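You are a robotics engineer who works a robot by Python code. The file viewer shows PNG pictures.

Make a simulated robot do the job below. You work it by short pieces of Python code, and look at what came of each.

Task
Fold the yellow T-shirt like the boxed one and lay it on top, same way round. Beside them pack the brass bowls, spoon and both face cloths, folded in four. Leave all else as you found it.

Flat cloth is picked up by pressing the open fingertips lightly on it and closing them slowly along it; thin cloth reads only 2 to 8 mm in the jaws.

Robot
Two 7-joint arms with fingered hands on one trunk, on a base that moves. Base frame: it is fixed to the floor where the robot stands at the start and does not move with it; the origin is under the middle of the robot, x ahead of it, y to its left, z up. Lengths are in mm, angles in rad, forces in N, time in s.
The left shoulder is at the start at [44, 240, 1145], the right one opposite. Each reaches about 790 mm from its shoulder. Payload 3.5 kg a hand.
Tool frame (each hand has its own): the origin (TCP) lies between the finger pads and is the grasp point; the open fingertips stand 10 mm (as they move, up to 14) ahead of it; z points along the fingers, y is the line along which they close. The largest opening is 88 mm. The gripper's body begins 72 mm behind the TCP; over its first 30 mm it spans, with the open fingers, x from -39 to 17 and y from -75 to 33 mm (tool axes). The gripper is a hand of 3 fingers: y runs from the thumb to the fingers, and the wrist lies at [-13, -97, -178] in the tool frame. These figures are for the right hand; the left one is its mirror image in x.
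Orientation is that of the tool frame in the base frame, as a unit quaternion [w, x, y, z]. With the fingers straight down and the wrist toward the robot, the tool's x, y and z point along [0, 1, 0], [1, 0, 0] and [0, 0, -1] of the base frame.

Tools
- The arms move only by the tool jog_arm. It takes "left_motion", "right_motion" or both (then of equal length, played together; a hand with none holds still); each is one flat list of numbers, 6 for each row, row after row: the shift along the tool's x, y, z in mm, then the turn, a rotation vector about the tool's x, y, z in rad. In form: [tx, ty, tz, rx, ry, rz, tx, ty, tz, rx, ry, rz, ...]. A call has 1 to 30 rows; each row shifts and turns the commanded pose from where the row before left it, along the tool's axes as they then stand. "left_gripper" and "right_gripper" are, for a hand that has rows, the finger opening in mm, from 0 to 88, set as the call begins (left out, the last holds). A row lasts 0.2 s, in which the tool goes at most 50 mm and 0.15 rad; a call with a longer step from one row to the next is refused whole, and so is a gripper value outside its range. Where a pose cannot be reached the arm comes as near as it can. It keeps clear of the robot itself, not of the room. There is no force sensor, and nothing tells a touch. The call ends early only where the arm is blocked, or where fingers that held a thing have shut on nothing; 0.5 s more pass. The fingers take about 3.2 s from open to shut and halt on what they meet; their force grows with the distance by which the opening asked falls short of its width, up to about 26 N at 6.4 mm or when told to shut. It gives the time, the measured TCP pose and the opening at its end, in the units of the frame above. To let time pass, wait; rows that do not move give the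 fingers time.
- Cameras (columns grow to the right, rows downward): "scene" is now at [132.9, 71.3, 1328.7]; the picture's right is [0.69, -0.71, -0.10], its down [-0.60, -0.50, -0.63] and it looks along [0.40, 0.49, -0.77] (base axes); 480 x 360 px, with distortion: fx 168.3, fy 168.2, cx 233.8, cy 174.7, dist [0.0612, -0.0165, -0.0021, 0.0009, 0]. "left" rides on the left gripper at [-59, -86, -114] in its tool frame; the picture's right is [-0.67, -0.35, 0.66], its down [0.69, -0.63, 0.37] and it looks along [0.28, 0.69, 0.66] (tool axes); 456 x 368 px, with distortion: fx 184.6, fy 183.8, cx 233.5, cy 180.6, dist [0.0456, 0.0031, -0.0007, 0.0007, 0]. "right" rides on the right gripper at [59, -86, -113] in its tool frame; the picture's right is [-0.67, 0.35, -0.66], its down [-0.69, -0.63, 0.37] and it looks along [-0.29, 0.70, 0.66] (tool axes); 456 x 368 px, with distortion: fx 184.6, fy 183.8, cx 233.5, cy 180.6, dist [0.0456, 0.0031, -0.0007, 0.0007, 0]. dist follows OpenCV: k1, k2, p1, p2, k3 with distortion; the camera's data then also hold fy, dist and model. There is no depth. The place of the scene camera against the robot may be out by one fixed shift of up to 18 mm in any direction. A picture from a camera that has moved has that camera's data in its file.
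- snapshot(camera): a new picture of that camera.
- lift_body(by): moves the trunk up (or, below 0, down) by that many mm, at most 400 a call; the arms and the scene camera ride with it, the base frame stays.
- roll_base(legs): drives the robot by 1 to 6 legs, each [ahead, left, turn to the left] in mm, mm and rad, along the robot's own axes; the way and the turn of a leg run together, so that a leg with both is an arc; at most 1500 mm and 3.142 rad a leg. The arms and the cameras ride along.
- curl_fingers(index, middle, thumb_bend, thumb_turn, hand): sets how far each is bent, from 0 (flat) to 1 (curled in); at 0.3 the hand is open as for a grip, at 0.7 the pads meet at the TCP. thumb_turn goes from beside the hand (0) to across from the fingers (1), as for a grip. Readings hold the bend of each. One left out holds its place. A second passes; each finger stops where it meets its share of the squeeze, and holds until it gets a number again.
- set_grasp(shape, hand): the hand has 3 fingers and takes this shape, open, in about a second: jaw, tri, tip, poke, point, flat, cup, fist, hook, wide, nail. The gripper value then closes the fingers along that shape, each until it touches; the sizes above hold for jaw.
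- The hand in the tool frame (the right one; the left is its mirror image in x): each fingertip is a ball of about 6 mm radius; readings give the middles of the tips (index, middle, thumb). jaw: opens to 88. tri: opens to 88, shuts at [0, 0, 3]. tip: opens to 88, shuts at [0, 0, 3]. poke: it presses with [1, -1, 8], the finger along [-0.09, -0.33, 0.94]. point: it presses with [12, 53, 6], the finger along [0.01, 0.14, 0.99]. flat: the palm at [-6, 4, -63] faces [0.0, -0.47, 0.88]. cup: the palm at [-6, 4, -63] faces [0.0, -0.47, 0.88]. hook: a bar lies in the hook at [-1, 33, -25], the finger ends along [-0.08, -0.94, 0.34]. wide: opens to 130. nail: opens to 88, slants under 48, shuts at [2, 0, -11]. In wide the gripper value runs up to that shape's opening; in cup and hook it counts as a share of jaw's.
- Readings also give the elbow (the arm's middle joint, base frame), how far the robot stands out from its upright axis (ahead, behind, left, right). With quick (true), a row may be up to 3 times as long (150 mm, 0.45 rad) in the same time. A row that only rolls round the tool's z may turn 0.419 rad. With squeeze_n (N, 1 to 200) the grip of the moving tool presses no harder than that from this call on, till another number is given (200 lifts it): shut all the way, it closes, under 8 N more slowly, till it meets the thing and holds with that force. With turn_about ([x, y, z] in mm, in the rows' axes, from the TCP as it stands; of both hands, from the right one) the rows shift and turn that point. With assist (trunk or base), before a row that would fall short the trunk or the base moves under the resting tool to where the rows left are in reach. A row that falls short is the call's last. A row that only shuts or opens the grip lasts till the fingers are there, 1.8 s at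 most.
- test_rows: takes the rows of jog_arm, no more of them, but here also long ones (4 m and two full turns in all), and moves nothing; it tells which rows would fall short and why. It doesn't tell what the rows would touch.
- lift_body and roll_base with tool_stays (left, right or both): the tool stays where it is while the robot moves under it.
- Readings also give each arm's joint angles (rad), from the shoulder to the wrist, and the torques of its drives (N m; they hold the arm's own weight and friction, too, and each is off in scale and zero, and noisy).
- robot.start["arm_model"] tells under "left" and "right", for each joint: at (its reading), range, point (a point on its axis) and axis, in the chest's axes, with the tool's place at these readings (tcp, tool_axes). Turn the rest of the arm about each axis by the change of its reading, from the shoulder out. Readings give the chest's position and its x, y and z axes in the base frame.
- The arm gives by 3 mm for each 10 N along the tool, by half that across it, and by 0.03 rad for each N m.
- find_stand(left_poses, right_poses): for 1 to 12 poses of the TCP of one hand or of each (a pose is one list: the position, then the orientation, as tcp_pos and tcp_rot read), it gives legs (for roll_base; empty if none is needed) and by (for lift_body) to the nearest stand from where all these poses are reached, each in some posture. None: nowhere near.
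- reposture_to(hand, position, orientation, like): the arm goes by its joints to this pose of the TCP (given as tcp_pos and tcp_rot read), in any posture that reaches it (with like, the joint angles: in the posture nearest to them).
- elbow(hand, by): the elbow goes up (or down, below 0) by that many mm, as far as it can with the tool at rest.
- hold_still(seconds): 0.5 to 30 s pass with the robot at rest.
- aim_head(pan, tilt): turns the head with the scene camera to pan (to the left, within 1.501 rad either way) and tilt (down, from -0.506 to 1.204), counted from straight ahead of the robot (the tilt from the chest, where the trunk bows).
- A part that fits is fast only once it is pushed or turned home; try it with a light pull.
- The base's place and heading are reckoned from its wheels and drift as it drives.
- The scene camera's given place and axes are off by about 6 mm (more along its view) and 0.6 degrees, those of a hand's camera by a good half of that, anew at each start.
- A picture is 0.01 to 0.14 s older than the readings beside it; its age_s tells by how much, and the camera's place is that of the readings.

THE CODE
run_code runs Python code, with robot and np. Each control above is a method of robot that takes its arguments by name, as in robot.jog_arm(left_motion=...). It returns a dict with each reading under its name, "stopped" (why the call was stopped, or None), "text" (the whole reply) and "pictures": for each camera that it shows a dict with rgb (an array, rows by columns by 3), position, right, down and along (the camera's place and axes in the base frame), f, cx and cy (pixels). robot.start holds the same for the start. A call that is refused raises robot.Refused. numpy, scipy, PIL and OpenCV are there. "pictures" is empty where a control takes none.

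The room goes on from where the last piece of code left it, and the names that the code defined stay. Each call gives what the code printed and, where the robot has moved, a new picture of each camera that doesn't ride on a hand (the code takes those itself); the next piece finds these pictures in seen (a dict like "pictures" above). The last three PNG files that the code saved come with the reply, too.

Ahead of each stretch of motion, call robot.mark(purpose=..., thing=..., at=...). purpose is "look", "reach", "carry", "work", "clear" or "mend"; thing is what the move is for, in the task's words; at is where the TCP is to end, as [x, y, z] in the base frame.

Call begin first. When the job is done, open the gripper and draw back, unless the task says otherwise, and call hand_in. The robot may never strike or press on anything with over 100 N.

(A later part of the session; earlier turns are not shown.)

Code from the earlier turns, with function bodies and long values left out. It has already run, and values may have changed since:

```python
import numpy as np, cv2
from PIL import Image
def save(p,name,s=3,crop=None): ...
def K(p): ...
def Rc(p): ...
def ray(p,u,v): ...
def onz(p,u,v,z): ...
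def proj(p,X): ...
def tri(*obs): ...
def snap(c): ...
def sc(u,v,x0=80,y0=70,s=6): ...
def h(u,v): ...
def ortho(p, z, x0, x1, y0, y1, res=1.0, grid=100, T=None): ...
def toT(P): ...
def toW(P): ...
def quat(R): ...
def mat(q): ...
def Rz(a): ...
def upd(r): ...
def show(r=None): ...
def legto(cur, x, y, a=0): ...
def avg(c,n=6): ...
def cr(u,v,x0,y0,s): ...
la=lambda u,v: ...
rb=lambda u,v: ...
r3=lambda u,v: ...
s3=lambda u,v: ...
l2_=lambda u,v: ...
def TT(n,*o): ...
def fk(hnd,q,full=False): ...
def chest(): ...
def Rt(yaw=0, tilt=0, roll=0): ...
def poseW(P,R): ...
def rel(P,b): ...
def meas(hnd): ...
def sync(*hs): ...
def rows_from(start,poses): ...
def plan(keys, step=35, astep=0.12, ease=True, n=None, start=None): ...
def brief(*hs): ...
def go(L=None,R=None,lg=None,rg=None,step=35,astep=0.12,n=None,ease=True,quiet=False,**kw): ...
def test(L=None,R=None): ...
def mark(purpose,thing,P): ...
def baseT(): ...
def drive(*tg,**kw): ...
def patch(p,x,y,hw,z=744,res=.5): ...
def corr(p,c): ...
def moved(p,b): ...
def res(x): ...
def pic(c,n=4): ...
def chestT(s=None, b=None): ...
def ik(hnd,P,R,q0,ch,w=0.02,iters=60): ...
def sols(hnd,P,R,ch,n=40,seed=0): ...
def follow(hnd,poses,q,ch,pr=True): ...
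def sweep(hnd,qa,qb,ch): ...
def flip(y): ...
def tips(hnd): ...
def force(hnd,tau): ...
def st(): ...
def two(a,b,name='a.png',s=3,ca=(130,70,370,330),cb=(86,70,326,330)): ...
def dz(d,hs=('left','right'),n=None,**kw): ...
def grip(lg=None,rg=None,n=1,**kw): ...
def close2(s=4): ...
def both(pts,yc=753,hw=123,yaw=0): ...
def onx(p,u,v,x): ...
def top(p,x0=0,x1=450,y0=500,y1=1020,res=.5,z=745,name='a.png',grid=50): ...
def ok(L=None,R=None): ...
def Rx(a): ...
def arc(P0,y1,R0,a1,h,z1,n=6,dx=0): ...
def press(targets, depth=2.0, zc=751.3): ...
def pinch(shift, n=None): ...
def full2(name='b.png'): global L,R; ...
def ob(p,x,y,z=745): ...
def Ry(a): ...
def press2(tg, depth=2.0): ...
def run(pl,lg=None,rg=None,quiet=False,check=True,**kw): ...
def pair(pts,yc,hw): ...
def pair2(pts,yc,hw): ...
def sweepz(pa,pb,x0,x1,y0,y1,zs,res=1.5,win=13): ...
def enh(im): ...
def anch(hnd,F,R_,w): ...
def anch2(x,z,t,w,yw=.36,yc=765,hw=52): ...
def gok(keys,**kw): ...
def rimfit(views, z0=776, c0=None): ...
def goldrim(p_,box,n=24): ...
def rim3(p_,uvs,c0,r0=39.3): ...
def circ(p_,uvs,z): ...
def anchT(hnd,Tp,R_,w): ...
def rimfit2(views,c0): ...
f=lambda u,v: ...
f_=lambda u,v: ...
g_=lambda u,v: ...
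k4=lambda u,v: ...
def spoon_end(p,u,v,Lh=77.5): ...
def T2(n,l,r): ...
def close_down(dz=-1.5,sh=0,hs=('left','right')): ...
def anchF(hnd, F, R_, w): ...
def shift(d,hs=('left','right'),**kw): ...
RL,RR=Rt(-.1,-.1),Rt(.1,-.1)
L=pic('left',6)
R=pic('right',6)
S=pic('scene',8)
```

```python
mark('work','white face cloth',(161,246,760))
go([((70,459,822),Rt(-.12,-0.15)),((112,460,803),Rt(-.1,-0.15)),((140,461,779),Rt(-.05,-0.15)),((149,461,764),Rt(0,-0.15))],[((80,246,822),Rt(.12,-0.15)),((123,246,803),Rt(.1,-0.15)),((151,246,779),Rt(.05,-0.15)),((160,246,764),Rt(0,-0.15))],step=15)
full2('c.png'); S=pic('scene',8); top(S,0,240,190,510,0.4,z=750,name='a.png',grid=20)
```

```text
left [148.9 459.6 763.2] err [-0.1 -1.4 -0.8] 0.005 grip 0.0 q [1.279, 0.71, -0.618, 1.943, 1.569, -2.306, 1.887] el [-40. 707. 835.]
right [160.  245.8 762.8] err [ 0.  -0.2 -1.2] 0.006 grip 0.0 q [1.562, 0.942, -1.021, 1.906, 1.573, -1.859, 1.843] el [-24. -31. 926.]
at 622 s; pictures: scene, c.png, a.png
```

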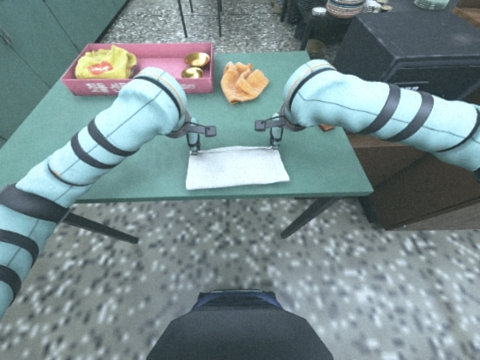

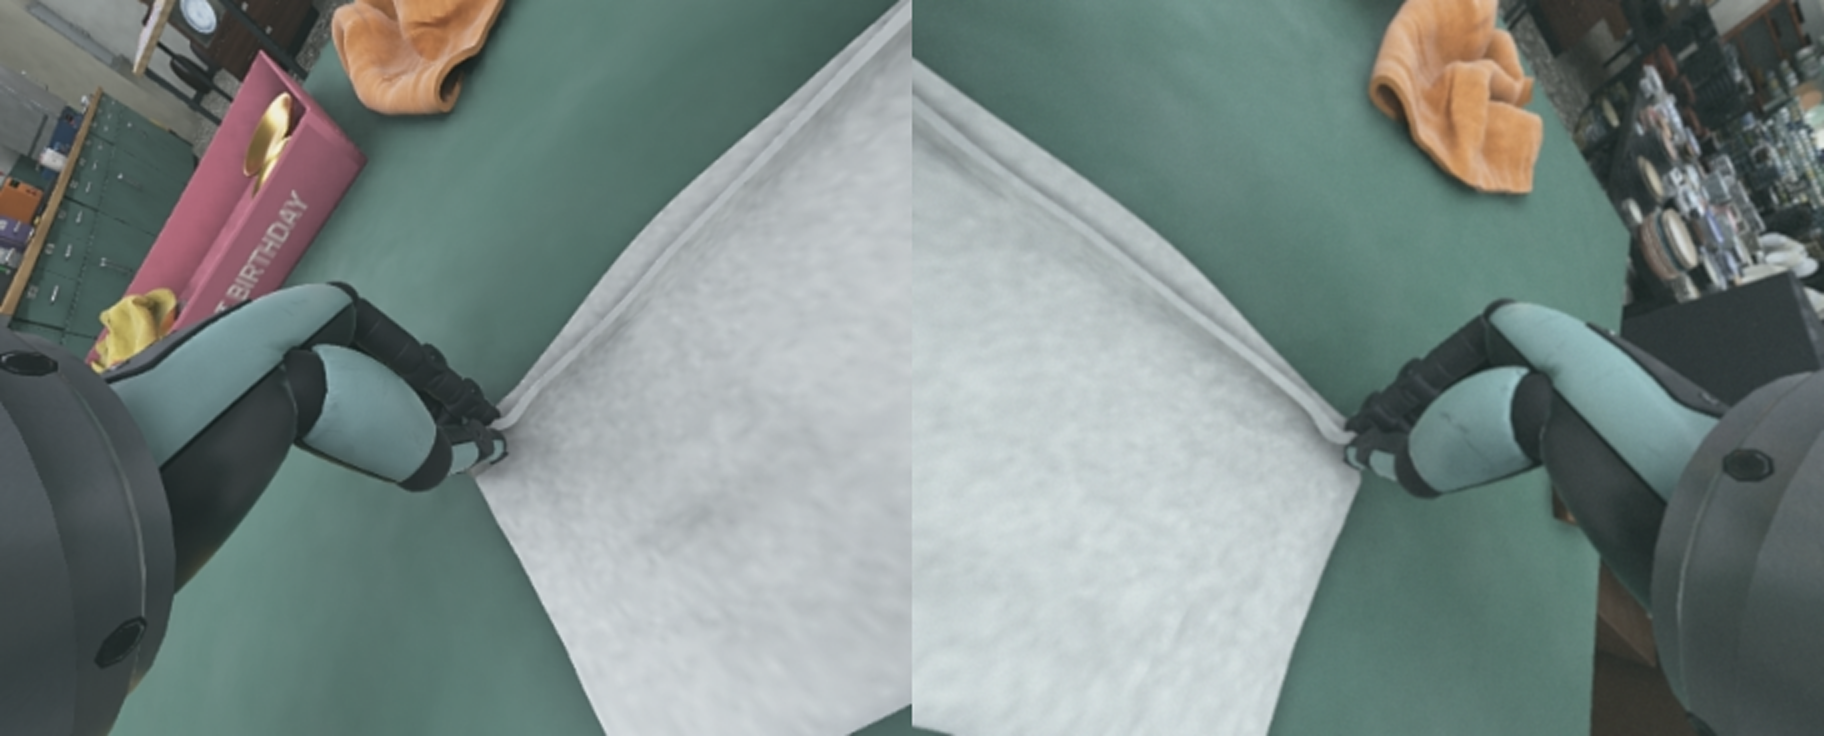

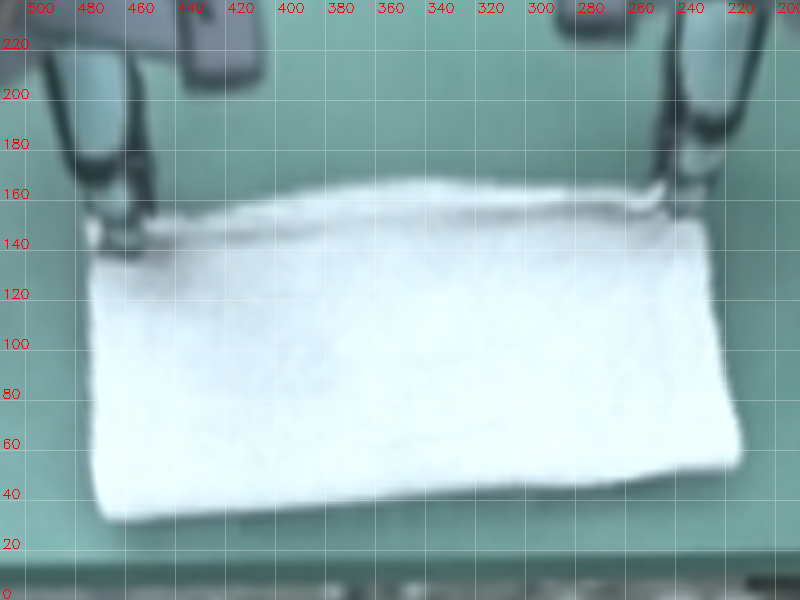

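```python
go([((153,461,758),Rt(0,-0.12))],[((162,246,758),Rt(0,-0.12))],step=6,quiet=True)
mark('clear','white face cloth',(170,246,790))
TL,TR=np.array([147,461,754.5]),np.array([156,246,754.5])
ks={h_:[anchT(h_,T_,Rt(0,-0.02),18),anchT(h_,T_,Rt(0,0.1),38),anchT(h_,T_,Rt(0,0.2),58)] for h_,T_ in (('left',TL),('right',TR))}
pl=plan(ks,n=10,ease=False)
for h_ in pl: pl[h_]=pl[h_]+[pl[h_][-1]]*1
run(pl,58,58,quiet=True); st()
L=pic('left',6);R=pic('right',6); two(L,R,'b.png',s=4,ca=(130,110,350,310),cb=(106,110,326,310))
shift((-3,0,16),step=8,quiet=True)
L=pic('left',6);R=pic('right',6); two(L,R,'c.png',s=4,ca=(130,110,350,310),cb=(106,110,326,310))
```

```text
left [181.4 459.7 763.7] err [ 0.3 -1.3 -0.3] g 57.2 tipz [767.8 767.4 753.9] tau [11.78, 4.21, 4.6, 2.84, -0.26, -0.04] bend [0.43, 0.44, 0.44, 0.99]
right [189.9 245.6 763.5] err [-0.2 -0.4 -0.5] g 58.8 tipz [767.3 766.1 753.7] tau [10.69, 5.3, 4.5, 1.33, -0.32, -0.1] bend [0.44, 0.44, 0.42, 0.99]
at 627 s; pictures: scene, b.png, c.png
```

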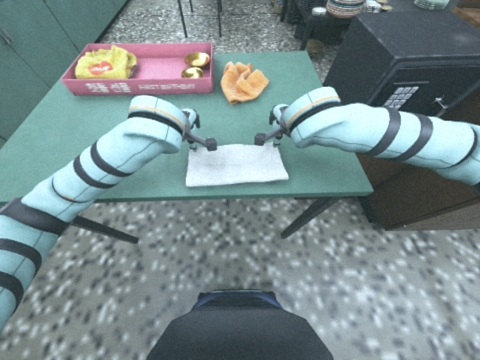

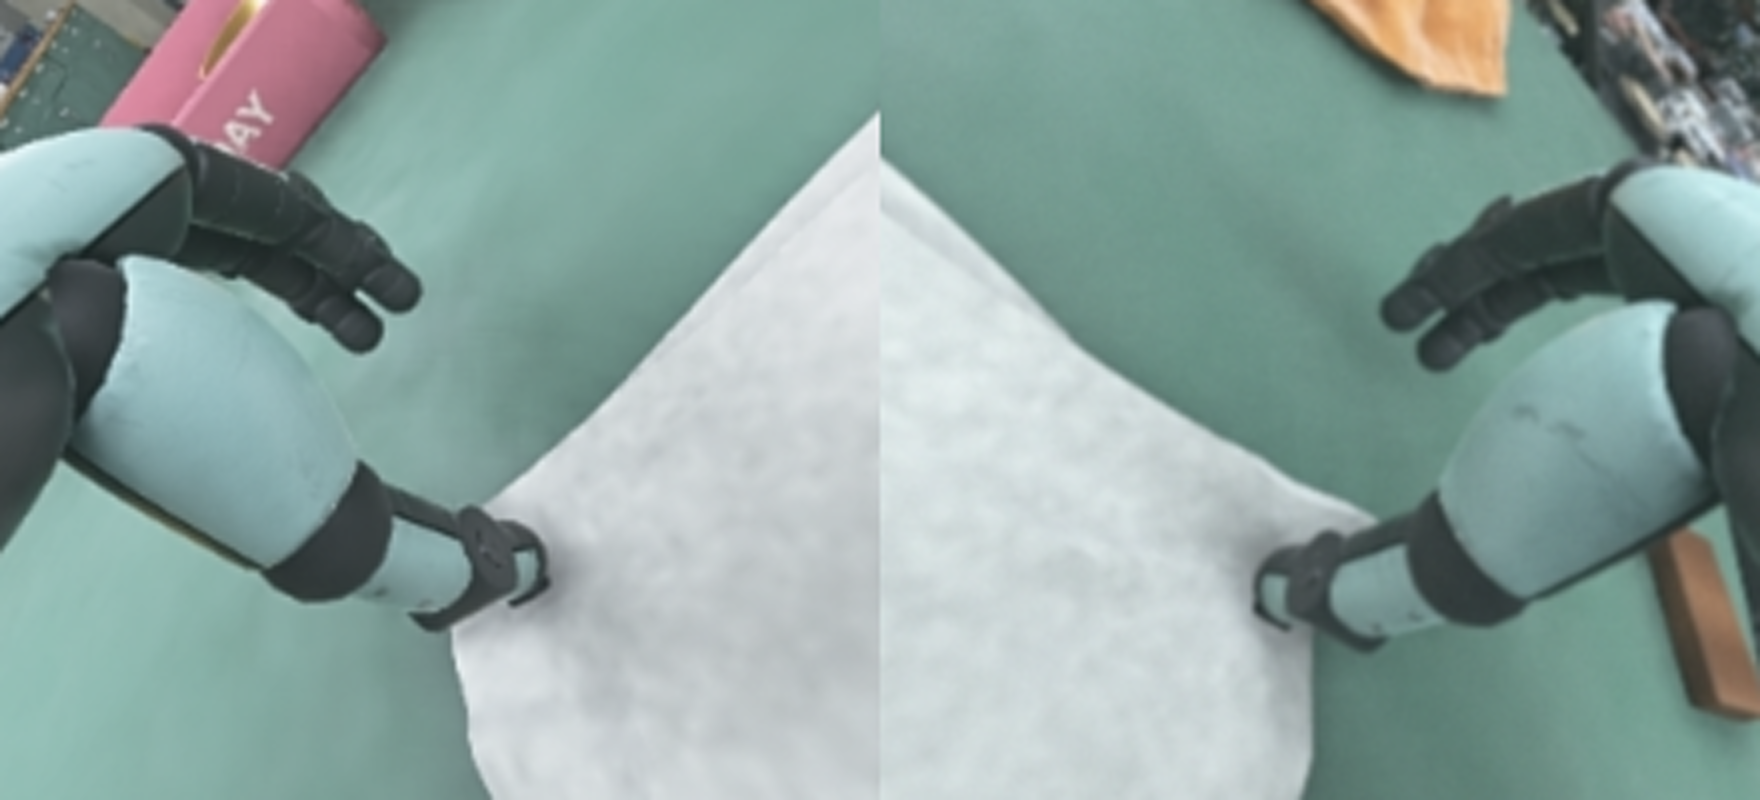

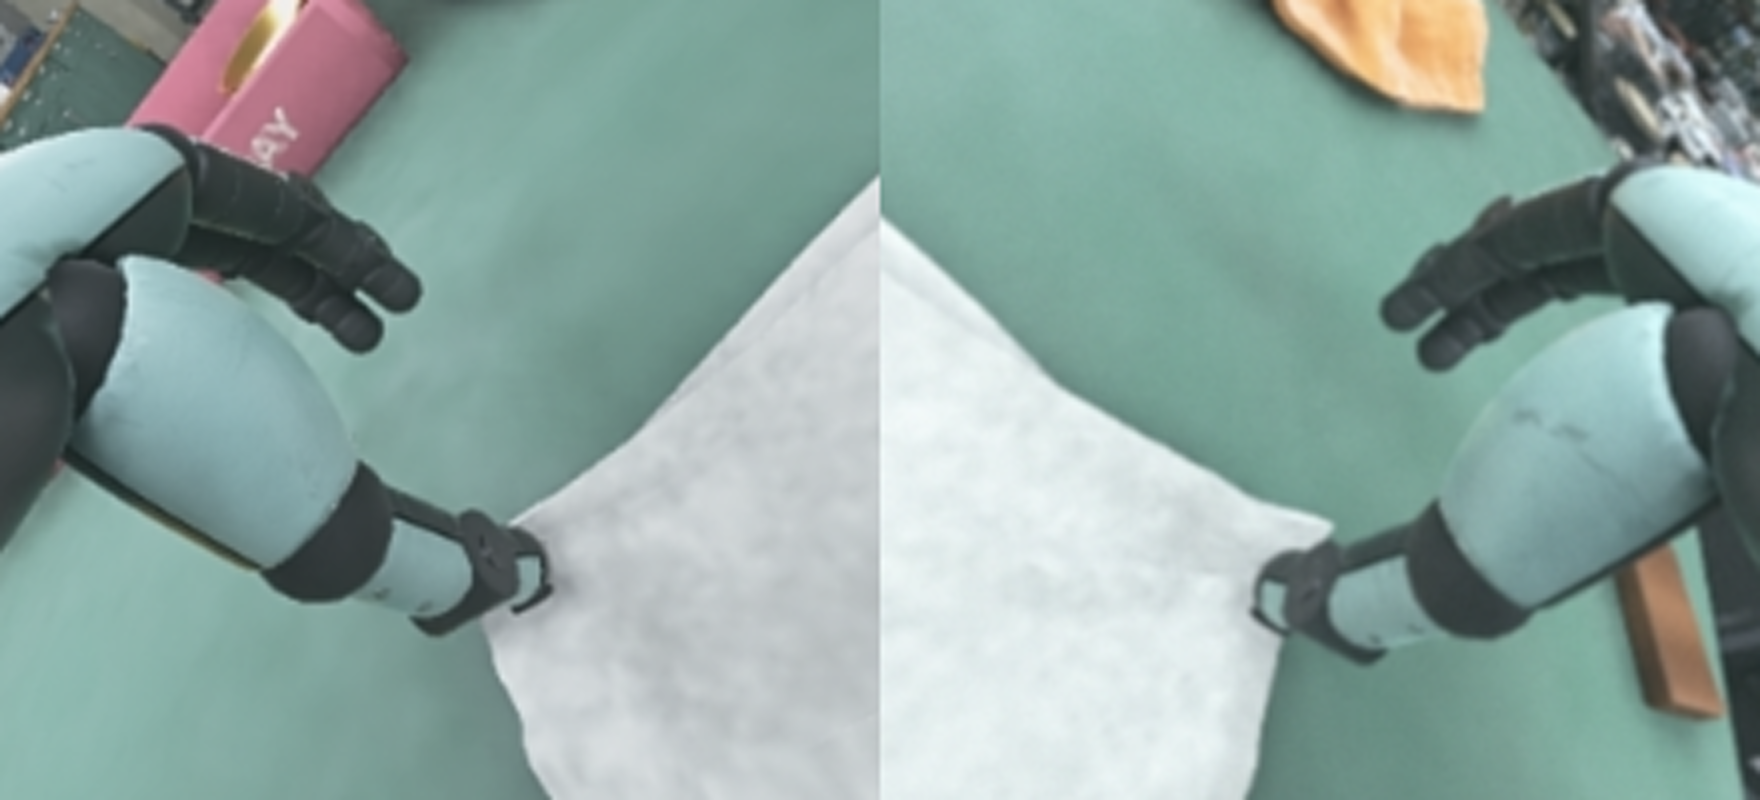

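```python
mark('reach','white face cloth',(110,232,753))
go([((165,490,815),Rt(-.4,.2)),((120,560,830),Rt(-1.1,.2))],[((160,228,805),Rt(.6,.2)),((112,218,785),Rt(1.5,.2))],lg=40,rg=42,step=30)
full2('c.png'); S=pic('scene',8)
a_=top(L,0,240,190,510,0.5,z=748,name=None,grid=20); b_=top(R,0,240,190,510,0.5,z=748,name=None,grid=20); c_=top(S,0,240,190,510,0.5,z=750,name=None,grid=20); Image.fromarray(np.hstack([a_,b_,c_])).save('a.png')
```

```text
left [119.7 558.5 829.8] err [-0.3 -1.5 -0.2] 0.004 grip 40.0 q [0.906, 1.1, -0.098, 1.974, 2.056, -1.543, 0.127] el [-137.  827.  851.]
right [111.9 218.4 784.4] err [-0.1  0.4 -0.6] 0.005 grip 40.6 q [1.258, 1.211, -0.747, 1.85, 2.3, -1.203, -0.428] el [ -94. -111.  912.]
at 631 s; pictures: scene, c.png, a.png
```

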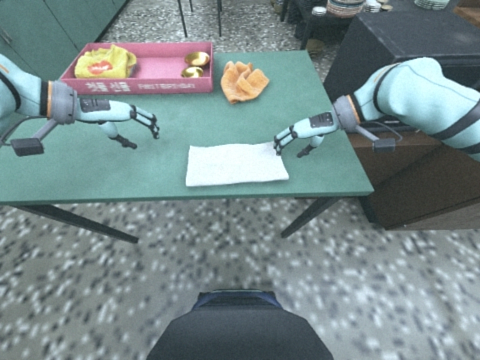

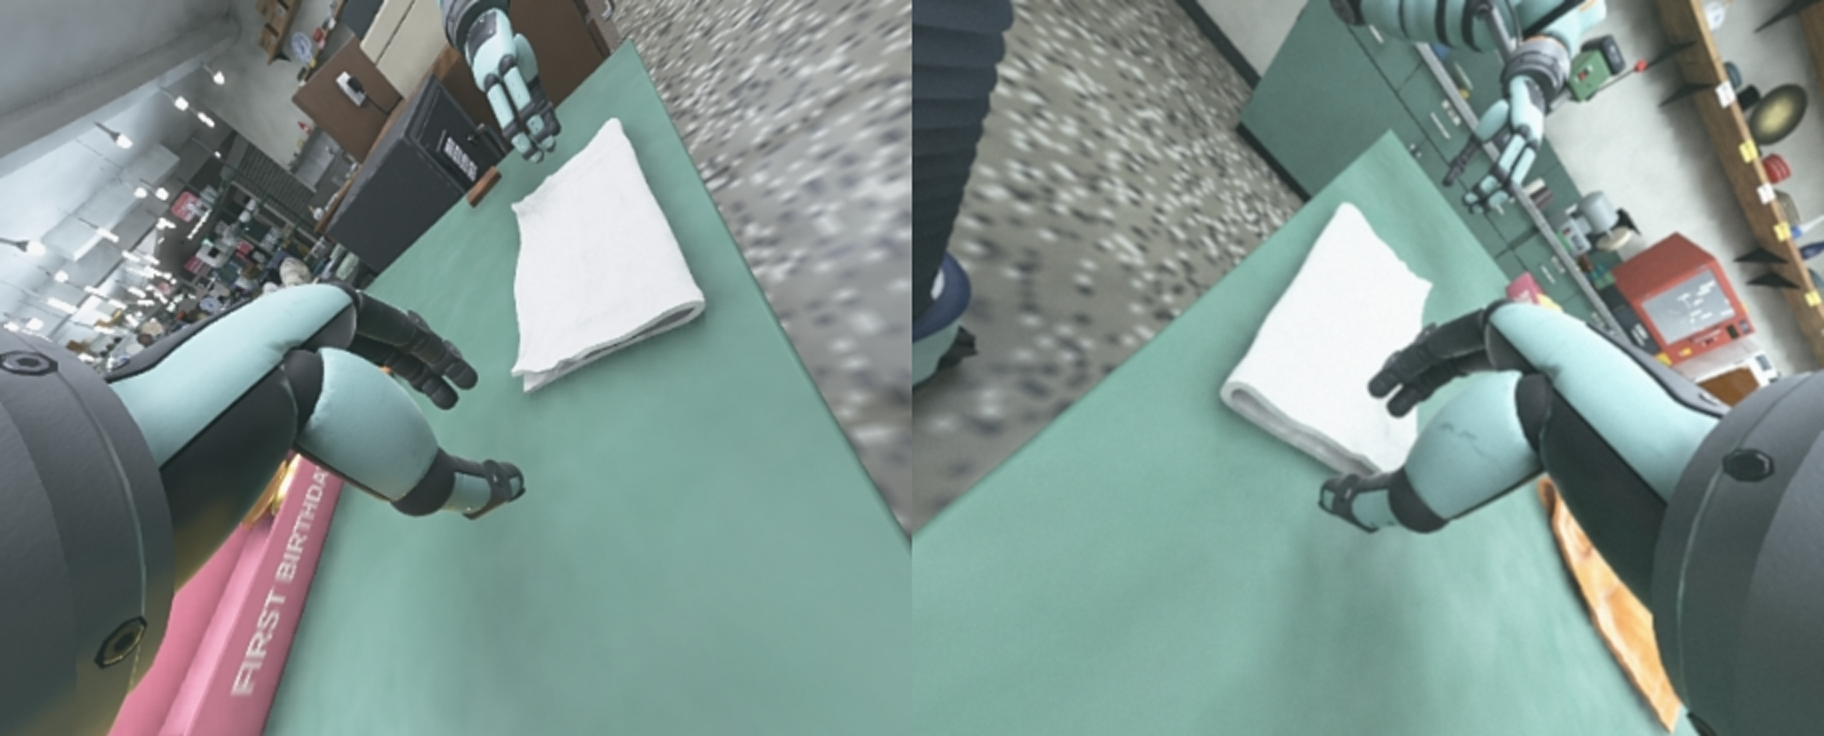

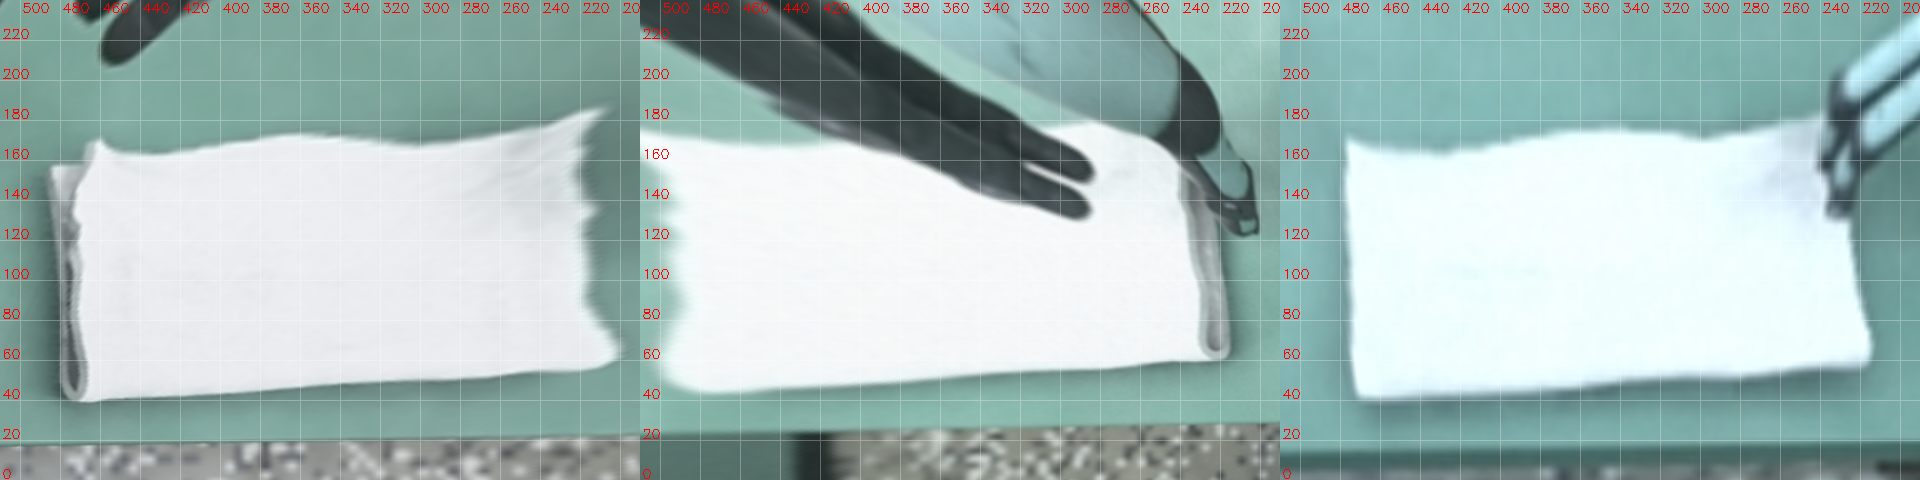

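```python
RR=Rt(1.6,.14)
go(None,[((114,236,768),RR)],step=12,quiet=True)
press2({'right':(114,236,RR)},depth=2.5); st(); print(tips('right').round(1))
close_down(dz=-2.0,sh=-15,hs=('right',)); st()
mark('work','white face cloth',(100,468,770))
go(None,[((114,228,785),RR)],step=10,quiet=True); st()
L=pic('left',6);R=pic('right',6); two(L,R,'c.png',s=5,ca=(210,20,370,180),cb=(120,150,280,310))
```

```text
left [119.6 558.6 829.8] err [-0.4 -1.4 -0.2] g 40.0 tipz [831.9 832.4 822.6] tau [10.32, 8.04, 5.09, 1.75, 0.14, 0.39] bend [0.52, 0.52, 0.52, 1.0]
right [114.6 235.9 753.8] err [ 0.2 -0.2  1.8] g 40.8 tipz [754.7 754.6 748. ] tau [8.66, 6.28, 2.77, 0.97, -0.21, -0.14] bend [0.51, 0.51, 0.53, 1.0]
[[108.6 261.8 754.7]
 [123.  263.  754.6]
 [115.9 209.1 748. ]]
left [119.5 559.1 829.9] err [-0.5 -0.9 -0.1] g 40.0 tipz [832.  832.5 822.7] tau [9.68, 9.05, 5.26, 2.06, 0.16, 0.4] bend [0.52, 0.52, 0.52, 1.0]
right [114.6 222.2 753.5] err [-0.3  1.   3.5] g 0.6 tipz [749.5 751.4 748.8] tau [6.41, 7.48, 1.16, 0.7, -0.84, -0.94] bend [0.68, 0.7, 0.67, 1.0]
left [119.9 558.8 829.9] err [-0.1 -1.2 -0.1] g 40.0 tipz [832.  832.5 822.7] tau [9.5, 8.22, 5.14, 1.72, 0.16, 0.38] bend [0.52, 0.52, 0.52, 1.0]
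right [113.9 228.  784. ] err [-0.1  0.  -1. ] g 0.0 tipz [779.9 780.3 779.4] tau [10.72, 7.42, 5.07, 0.88, 0.28, 0.17] bend [0.69, 0.7, 0.67, 1.0]
at 637 s; pictures: scene, c.png
```

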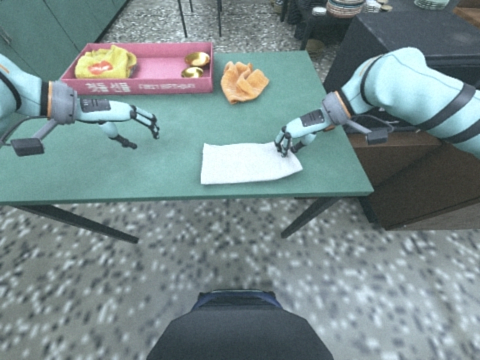

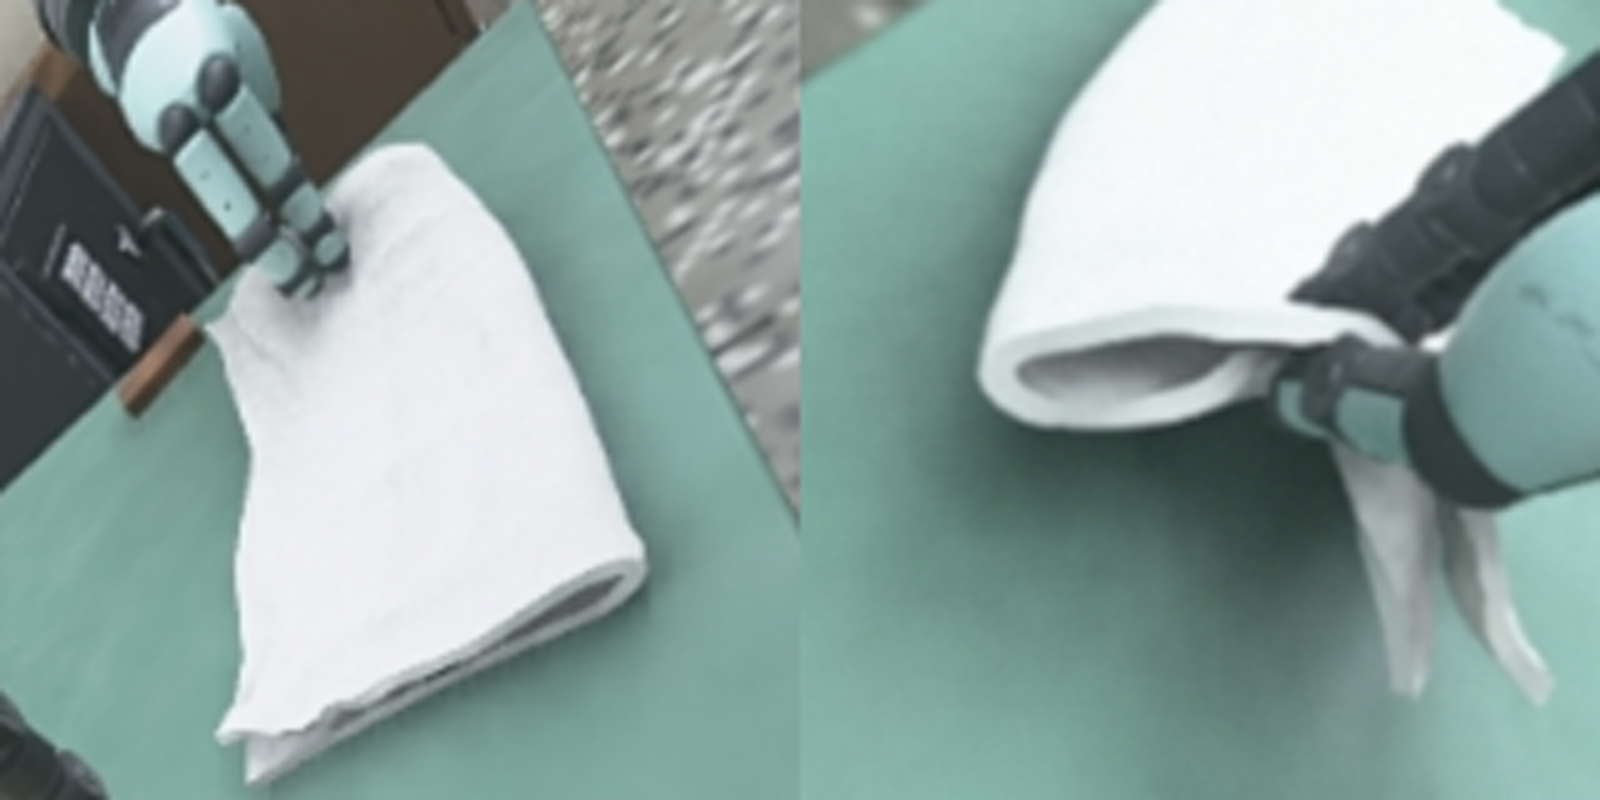

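```python
go(None,[((114,245,815),Rt(1.6,.1)),((112,285,835),Rt(1.6,.05)),((111,315,835),Rt(1.6,0))],step=14)
full2('c.png'); S=pic('scene',8)
a_=top(L,0,240,190,510,0.5,z=748,name=None,grid=20); c_=top(S,0,240,190,510,0.5,z=750,name=None,grid=20); Image.fromarray(np.hstack([a_,c_])).save('a.png')
```

```text
right [111.  315.1 834.8] err [-0.   0.1 -0.2] 0.008 grip 0.0 q [1.67, 0.96, -0.962, 1.761, 2.231, -1.408, -0.073] el [-18. -28. 957.]
at 640 s; pictures: scene, c.png, a.png
```

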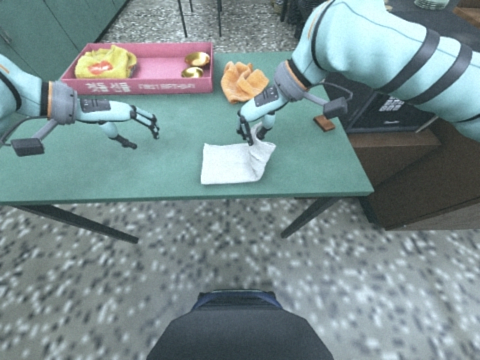

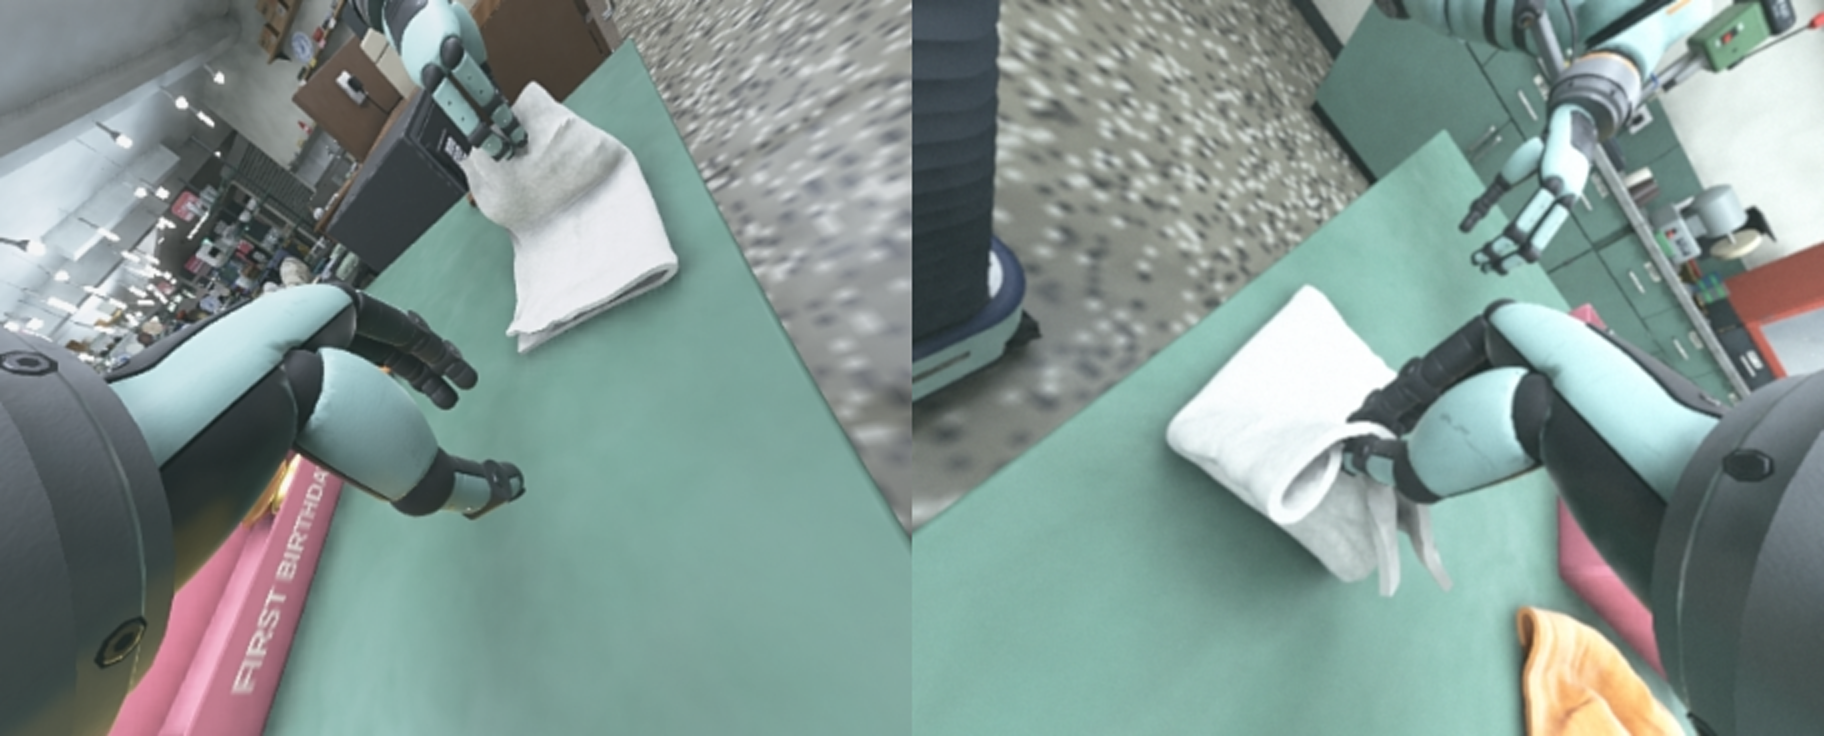

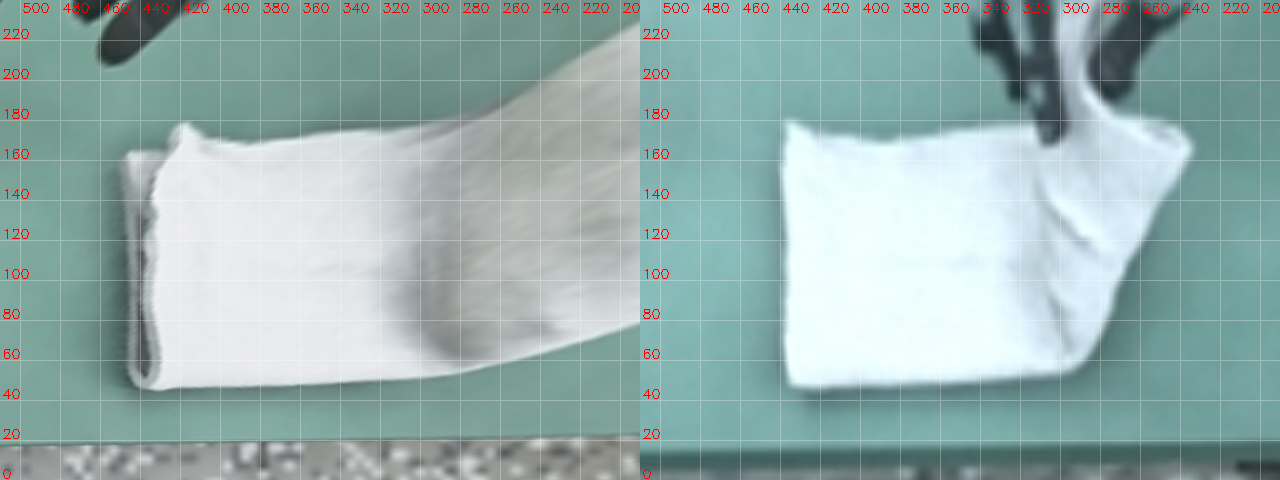

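```python
go([((120,570,830),Rt(-1.1,.2)),((120,585,830),Rt(-1.1,.2)),((120,600,830),Rt(-1.1,.2))],[((110,360,825),Rt(1.6,-.2)),((108,398,798),Rt(1.6,-.42)),((107,416,776),Rt(1.6,-.55))],step=14,astep=0.08)
full2('c.png'); S=pic('scene',8)
a_=top(L,0,240,220,540,0.5,z=752,name=None,grid=20); b_=top(R,0,240,220,540,0.5,z=755,name=None,grid=20); c_=top(S,0,240,220,540,0.5,z=755,name=None,grid=20); Image.fromarray(np.hstack([a_,b_,c_])).save('a.png')
```

```text
left [120.1 599.5 829.5] err [ 0.1 -0.5 -0.5] 0.004 grip 40.0 q [0.826, 1.138, -0.002, 1.918, 2.149, -1.583, 0.028] el [-156.  840.  853.]
right [106.8 415.8 776.3] err [-0.2 -0.2  0.3] 0.002 grip 0.0 q [2.005, 0.415, -1.354, 1.318, 2.194, -1.724, 0.257] el [ 18. 154. 992.]
at 642 s; pictures: scene, c.png, a.png
```

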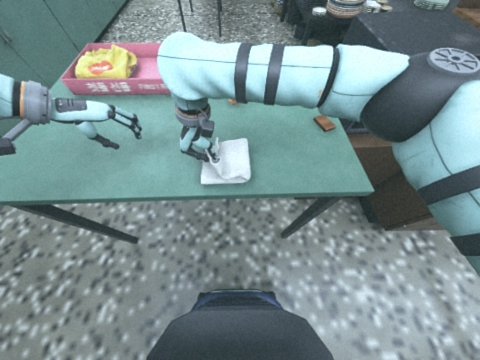

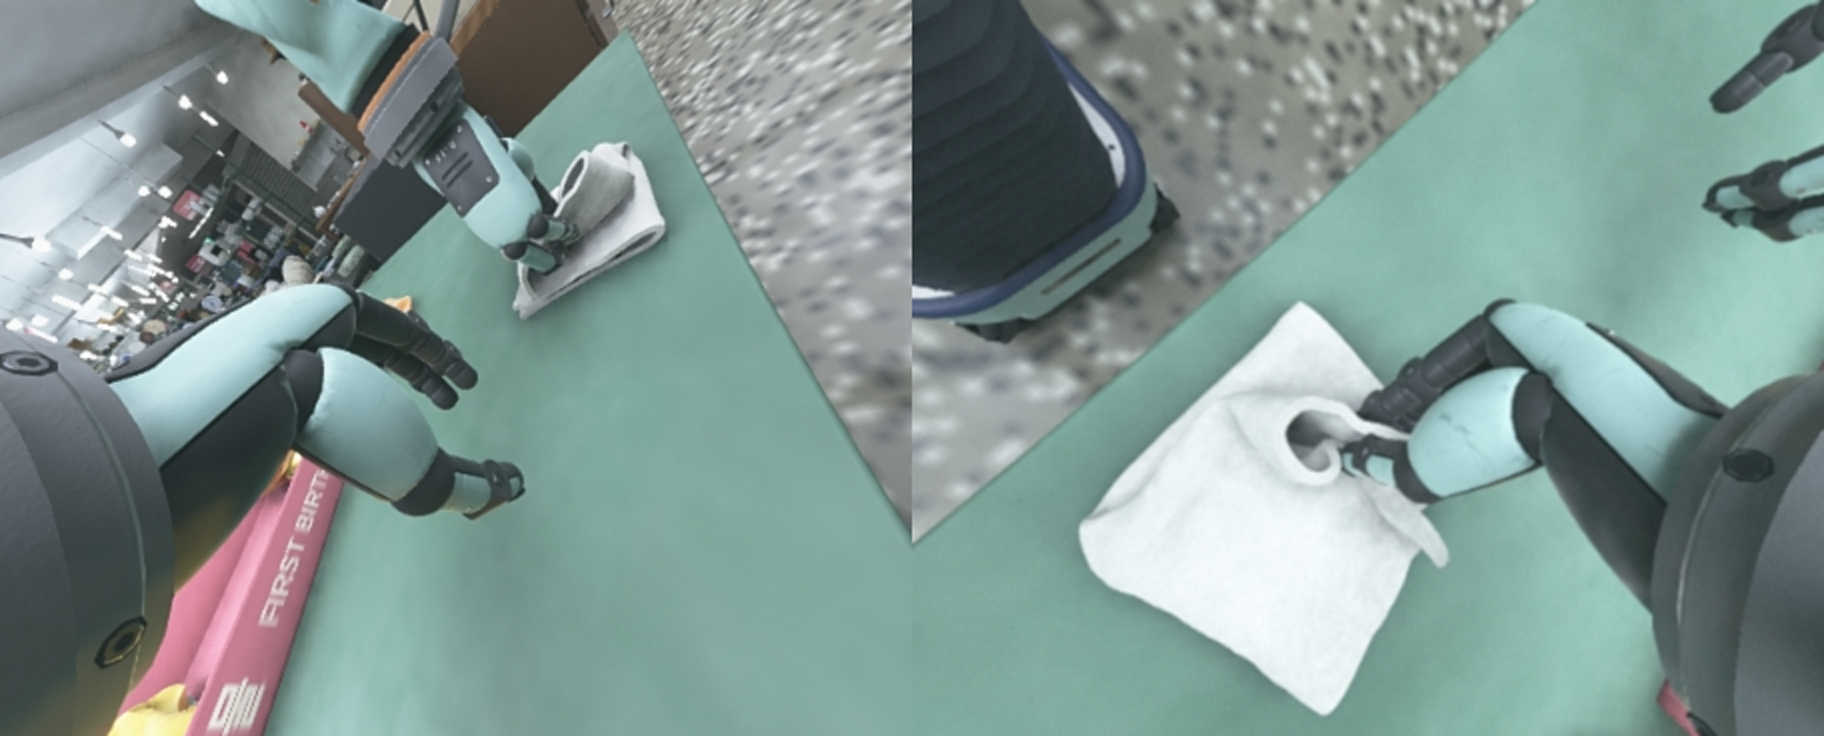

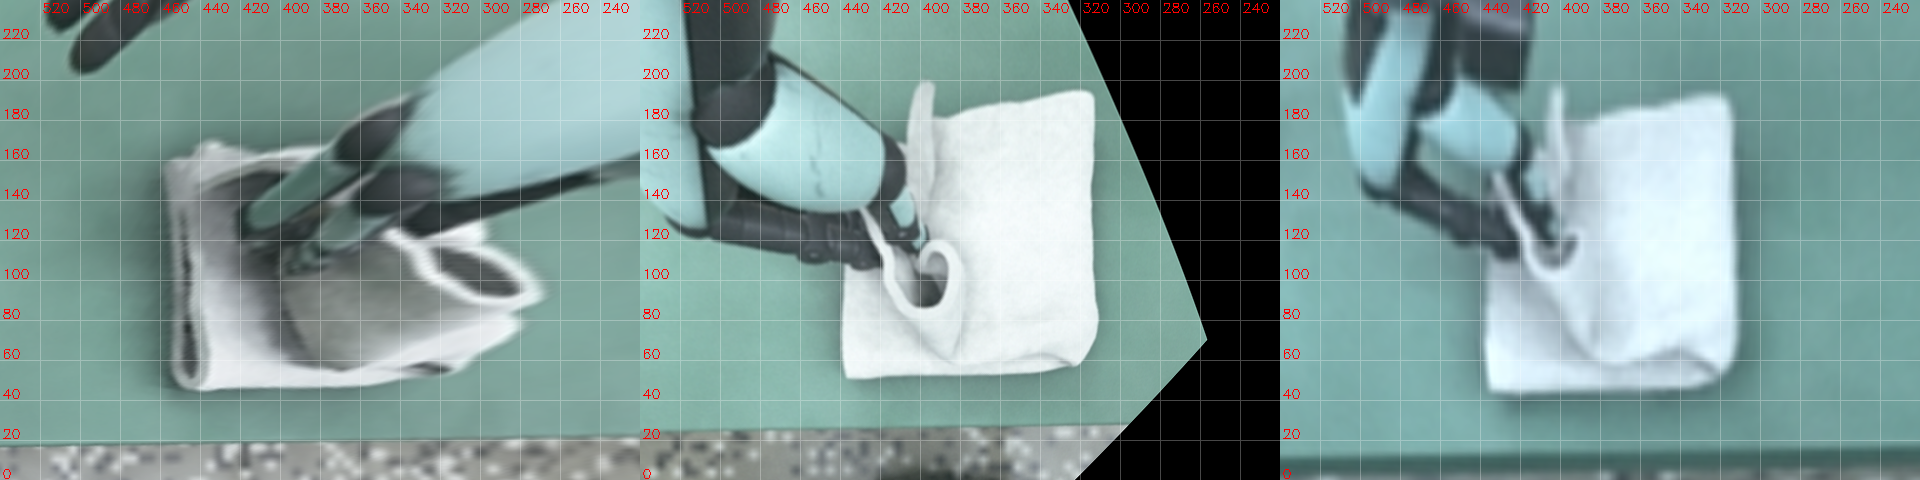

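```python
print(tips('right').round(1))
mark('clear','white face cloth',(106,447,766))
go(None,[anchT('right',(106,407,770),Rt(1.6,-.5),0)],step=8,quiet=True)
pl=plan({'right':[anchT('right',(106,408,769),Rt(1.6,-.28),22),anchT('right',(106,409,766),Rt(1.6,-.1),44),anchT('right',(106,410,762),Rt(1.6,0.04),66)]},n=12,ease=False)
pl['right']+=[pl['right'][-1]]
run(pl,None,66,quiet=True); st()
full2('c.png'); S=pic('scene',8)
a_=top(L,0,240,220,540,0.5,z=752,name=None,grid=20); b_=top(R,0,240,220,540,0.5,z=757,name=None,grid=20); c_=top(S,0,240,220,540,0.5,z=757,name=None,grid=20); Image.fromarray(np.hstack([a_,b_,c_])).save('a.png')
```

```text
[[101.6 415.6 772.1]
 [114.5 416.9 772.2]
 [107.  405.2 779.5]]
left [120.  599.2 829.4] err [ 0.  -0.8 -0.6] g 40.0 tipz [831.5 832.  822.2] tau [9.33, 9.47, 5.24, 1.81, 0.23, 0.38] bend [0.52, 0.52, 0.52, 1.0]
right [104.1 448.1 766.3] err [-0.8 -1.   0.2] g 65.4 tipz [765.4 765.3 762.4] tau [13.07, 2.8, 4.86, 1.42, 0.08, 0.27] bend [0.4, 0.4, 0.41, 0.99]
at 645 s; pictures: scene, c.png, a.png
```

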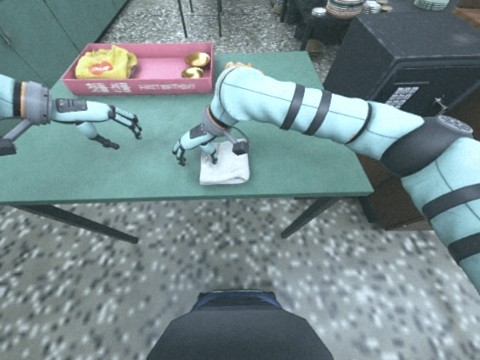

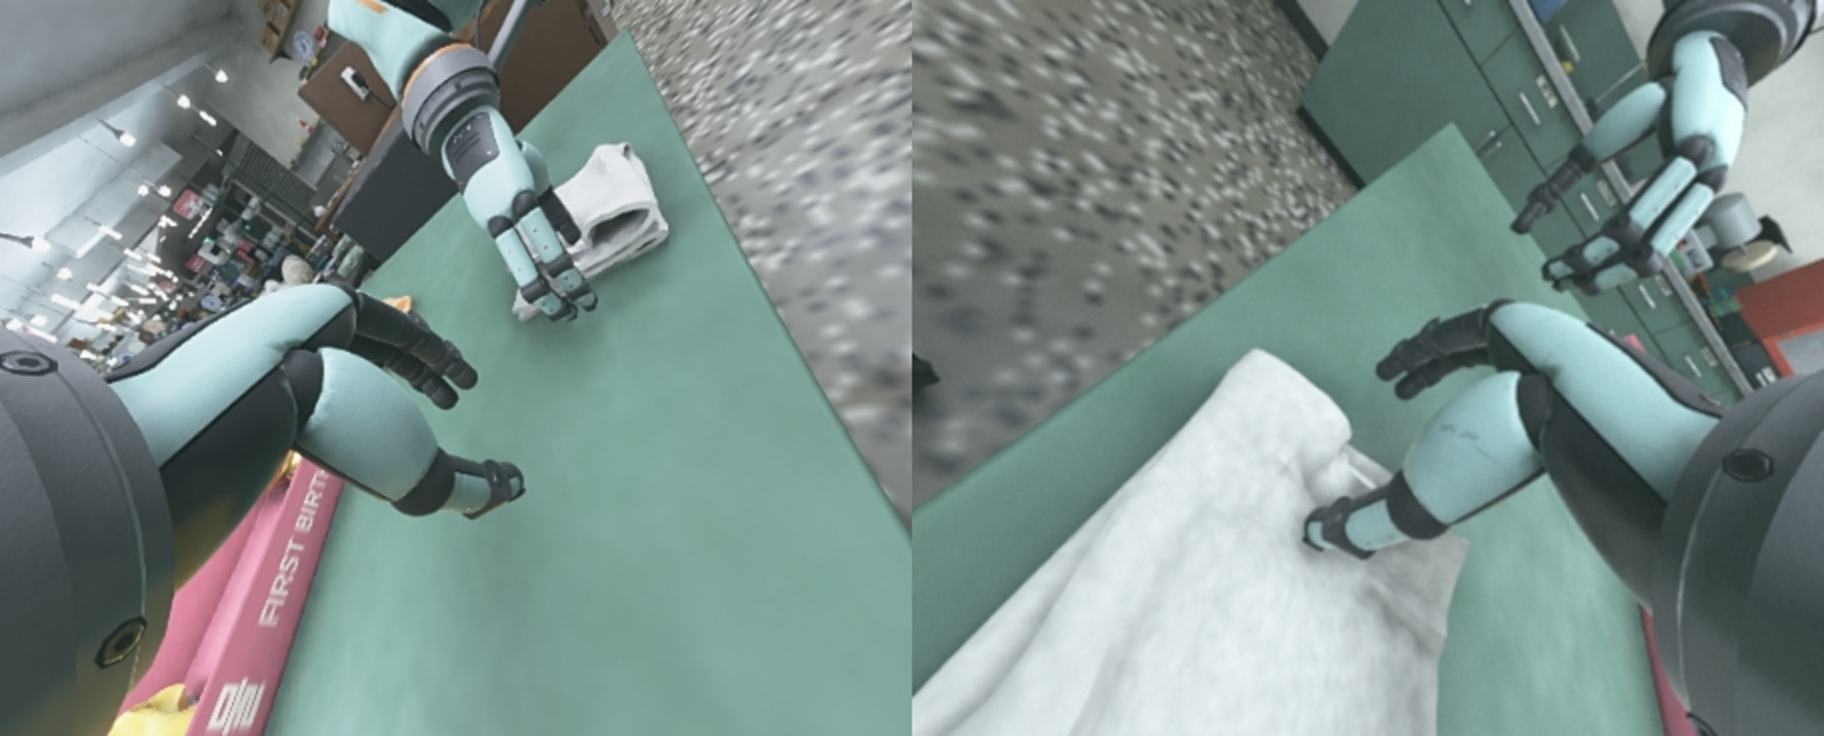

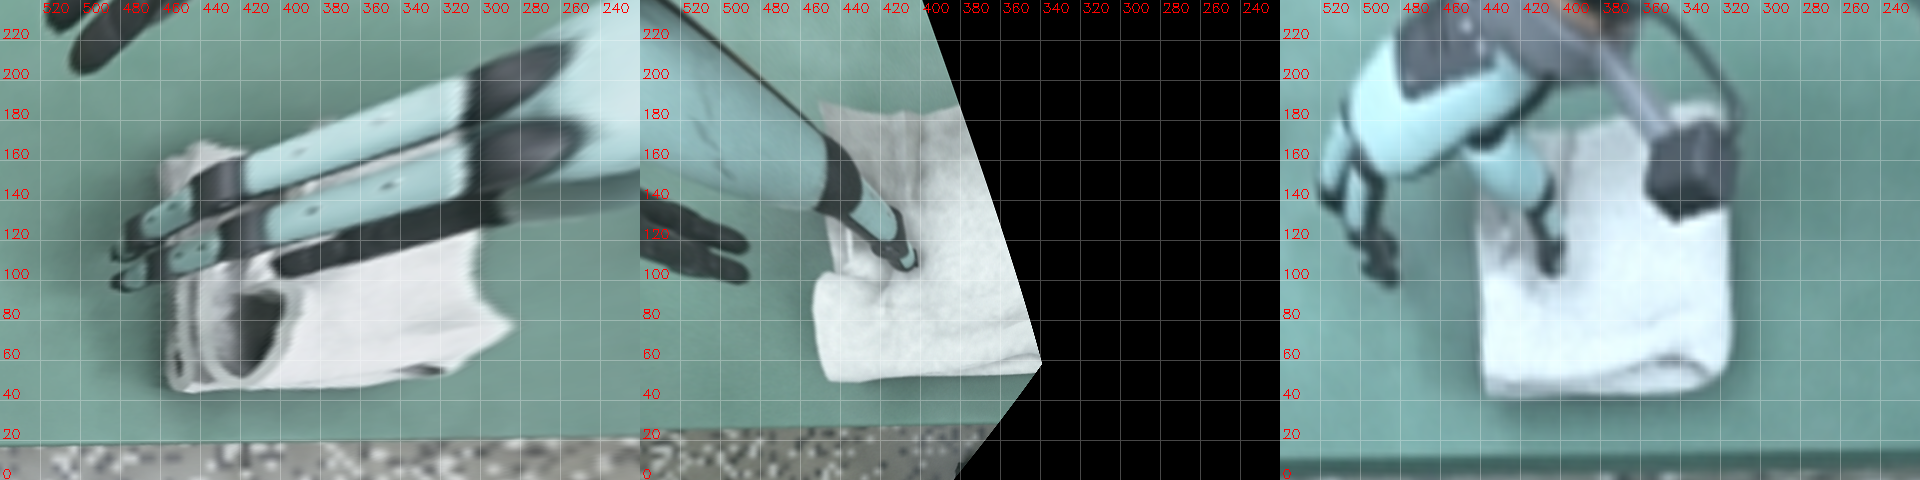

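```python
mark('clear','white face cloth',(130,200,850))
go(None,[((104,446,790),Rt(1.6,.04))],step=12,quiet=True)
R=pic('right',4); save(R,'b.png',2)
go([((110,560,835),Rt(-.9,.2)),((70,440,830),Rt(-.35,.15))],[((115,340,850),Rt(1.4,.1)),((125,190,840),Rt(1.1,.2))],lg=60,rg=40,step=35)
full2('c.png'); S=pic('scene',8)
a_=top(L,0,240,220,540,0.5,z=757,name=None,grid=20); b_=top(R,0,240,220,540,0.5,z=757,name=None,grid=20); c_=top(S,0,240,220,540,0.5,z=757,name=None,grid=20); Image.fromarray(np.hstack([a_,b_,c_])).save('a.png')
```

```text
left [ 70.6 438.  829.4] err [ 0.6 -2.  -0.6] 0.002 grip 58.0 q [1.365, 0.967, -0.707, 2.423, 1.478, -2.023, 1.81] el [-48. 761. 892.]
right [124.5 188.7 839.4] err [-0.5 -1.3 -0.6] 0.007 grip 39.2 q [1.314, 1.422, -0.744, 2.009, 2.075, -0.995, 0.003] el [-125. -139.  964.]
at 650 s; pictures: scene, b.png, c.png, a.png
```

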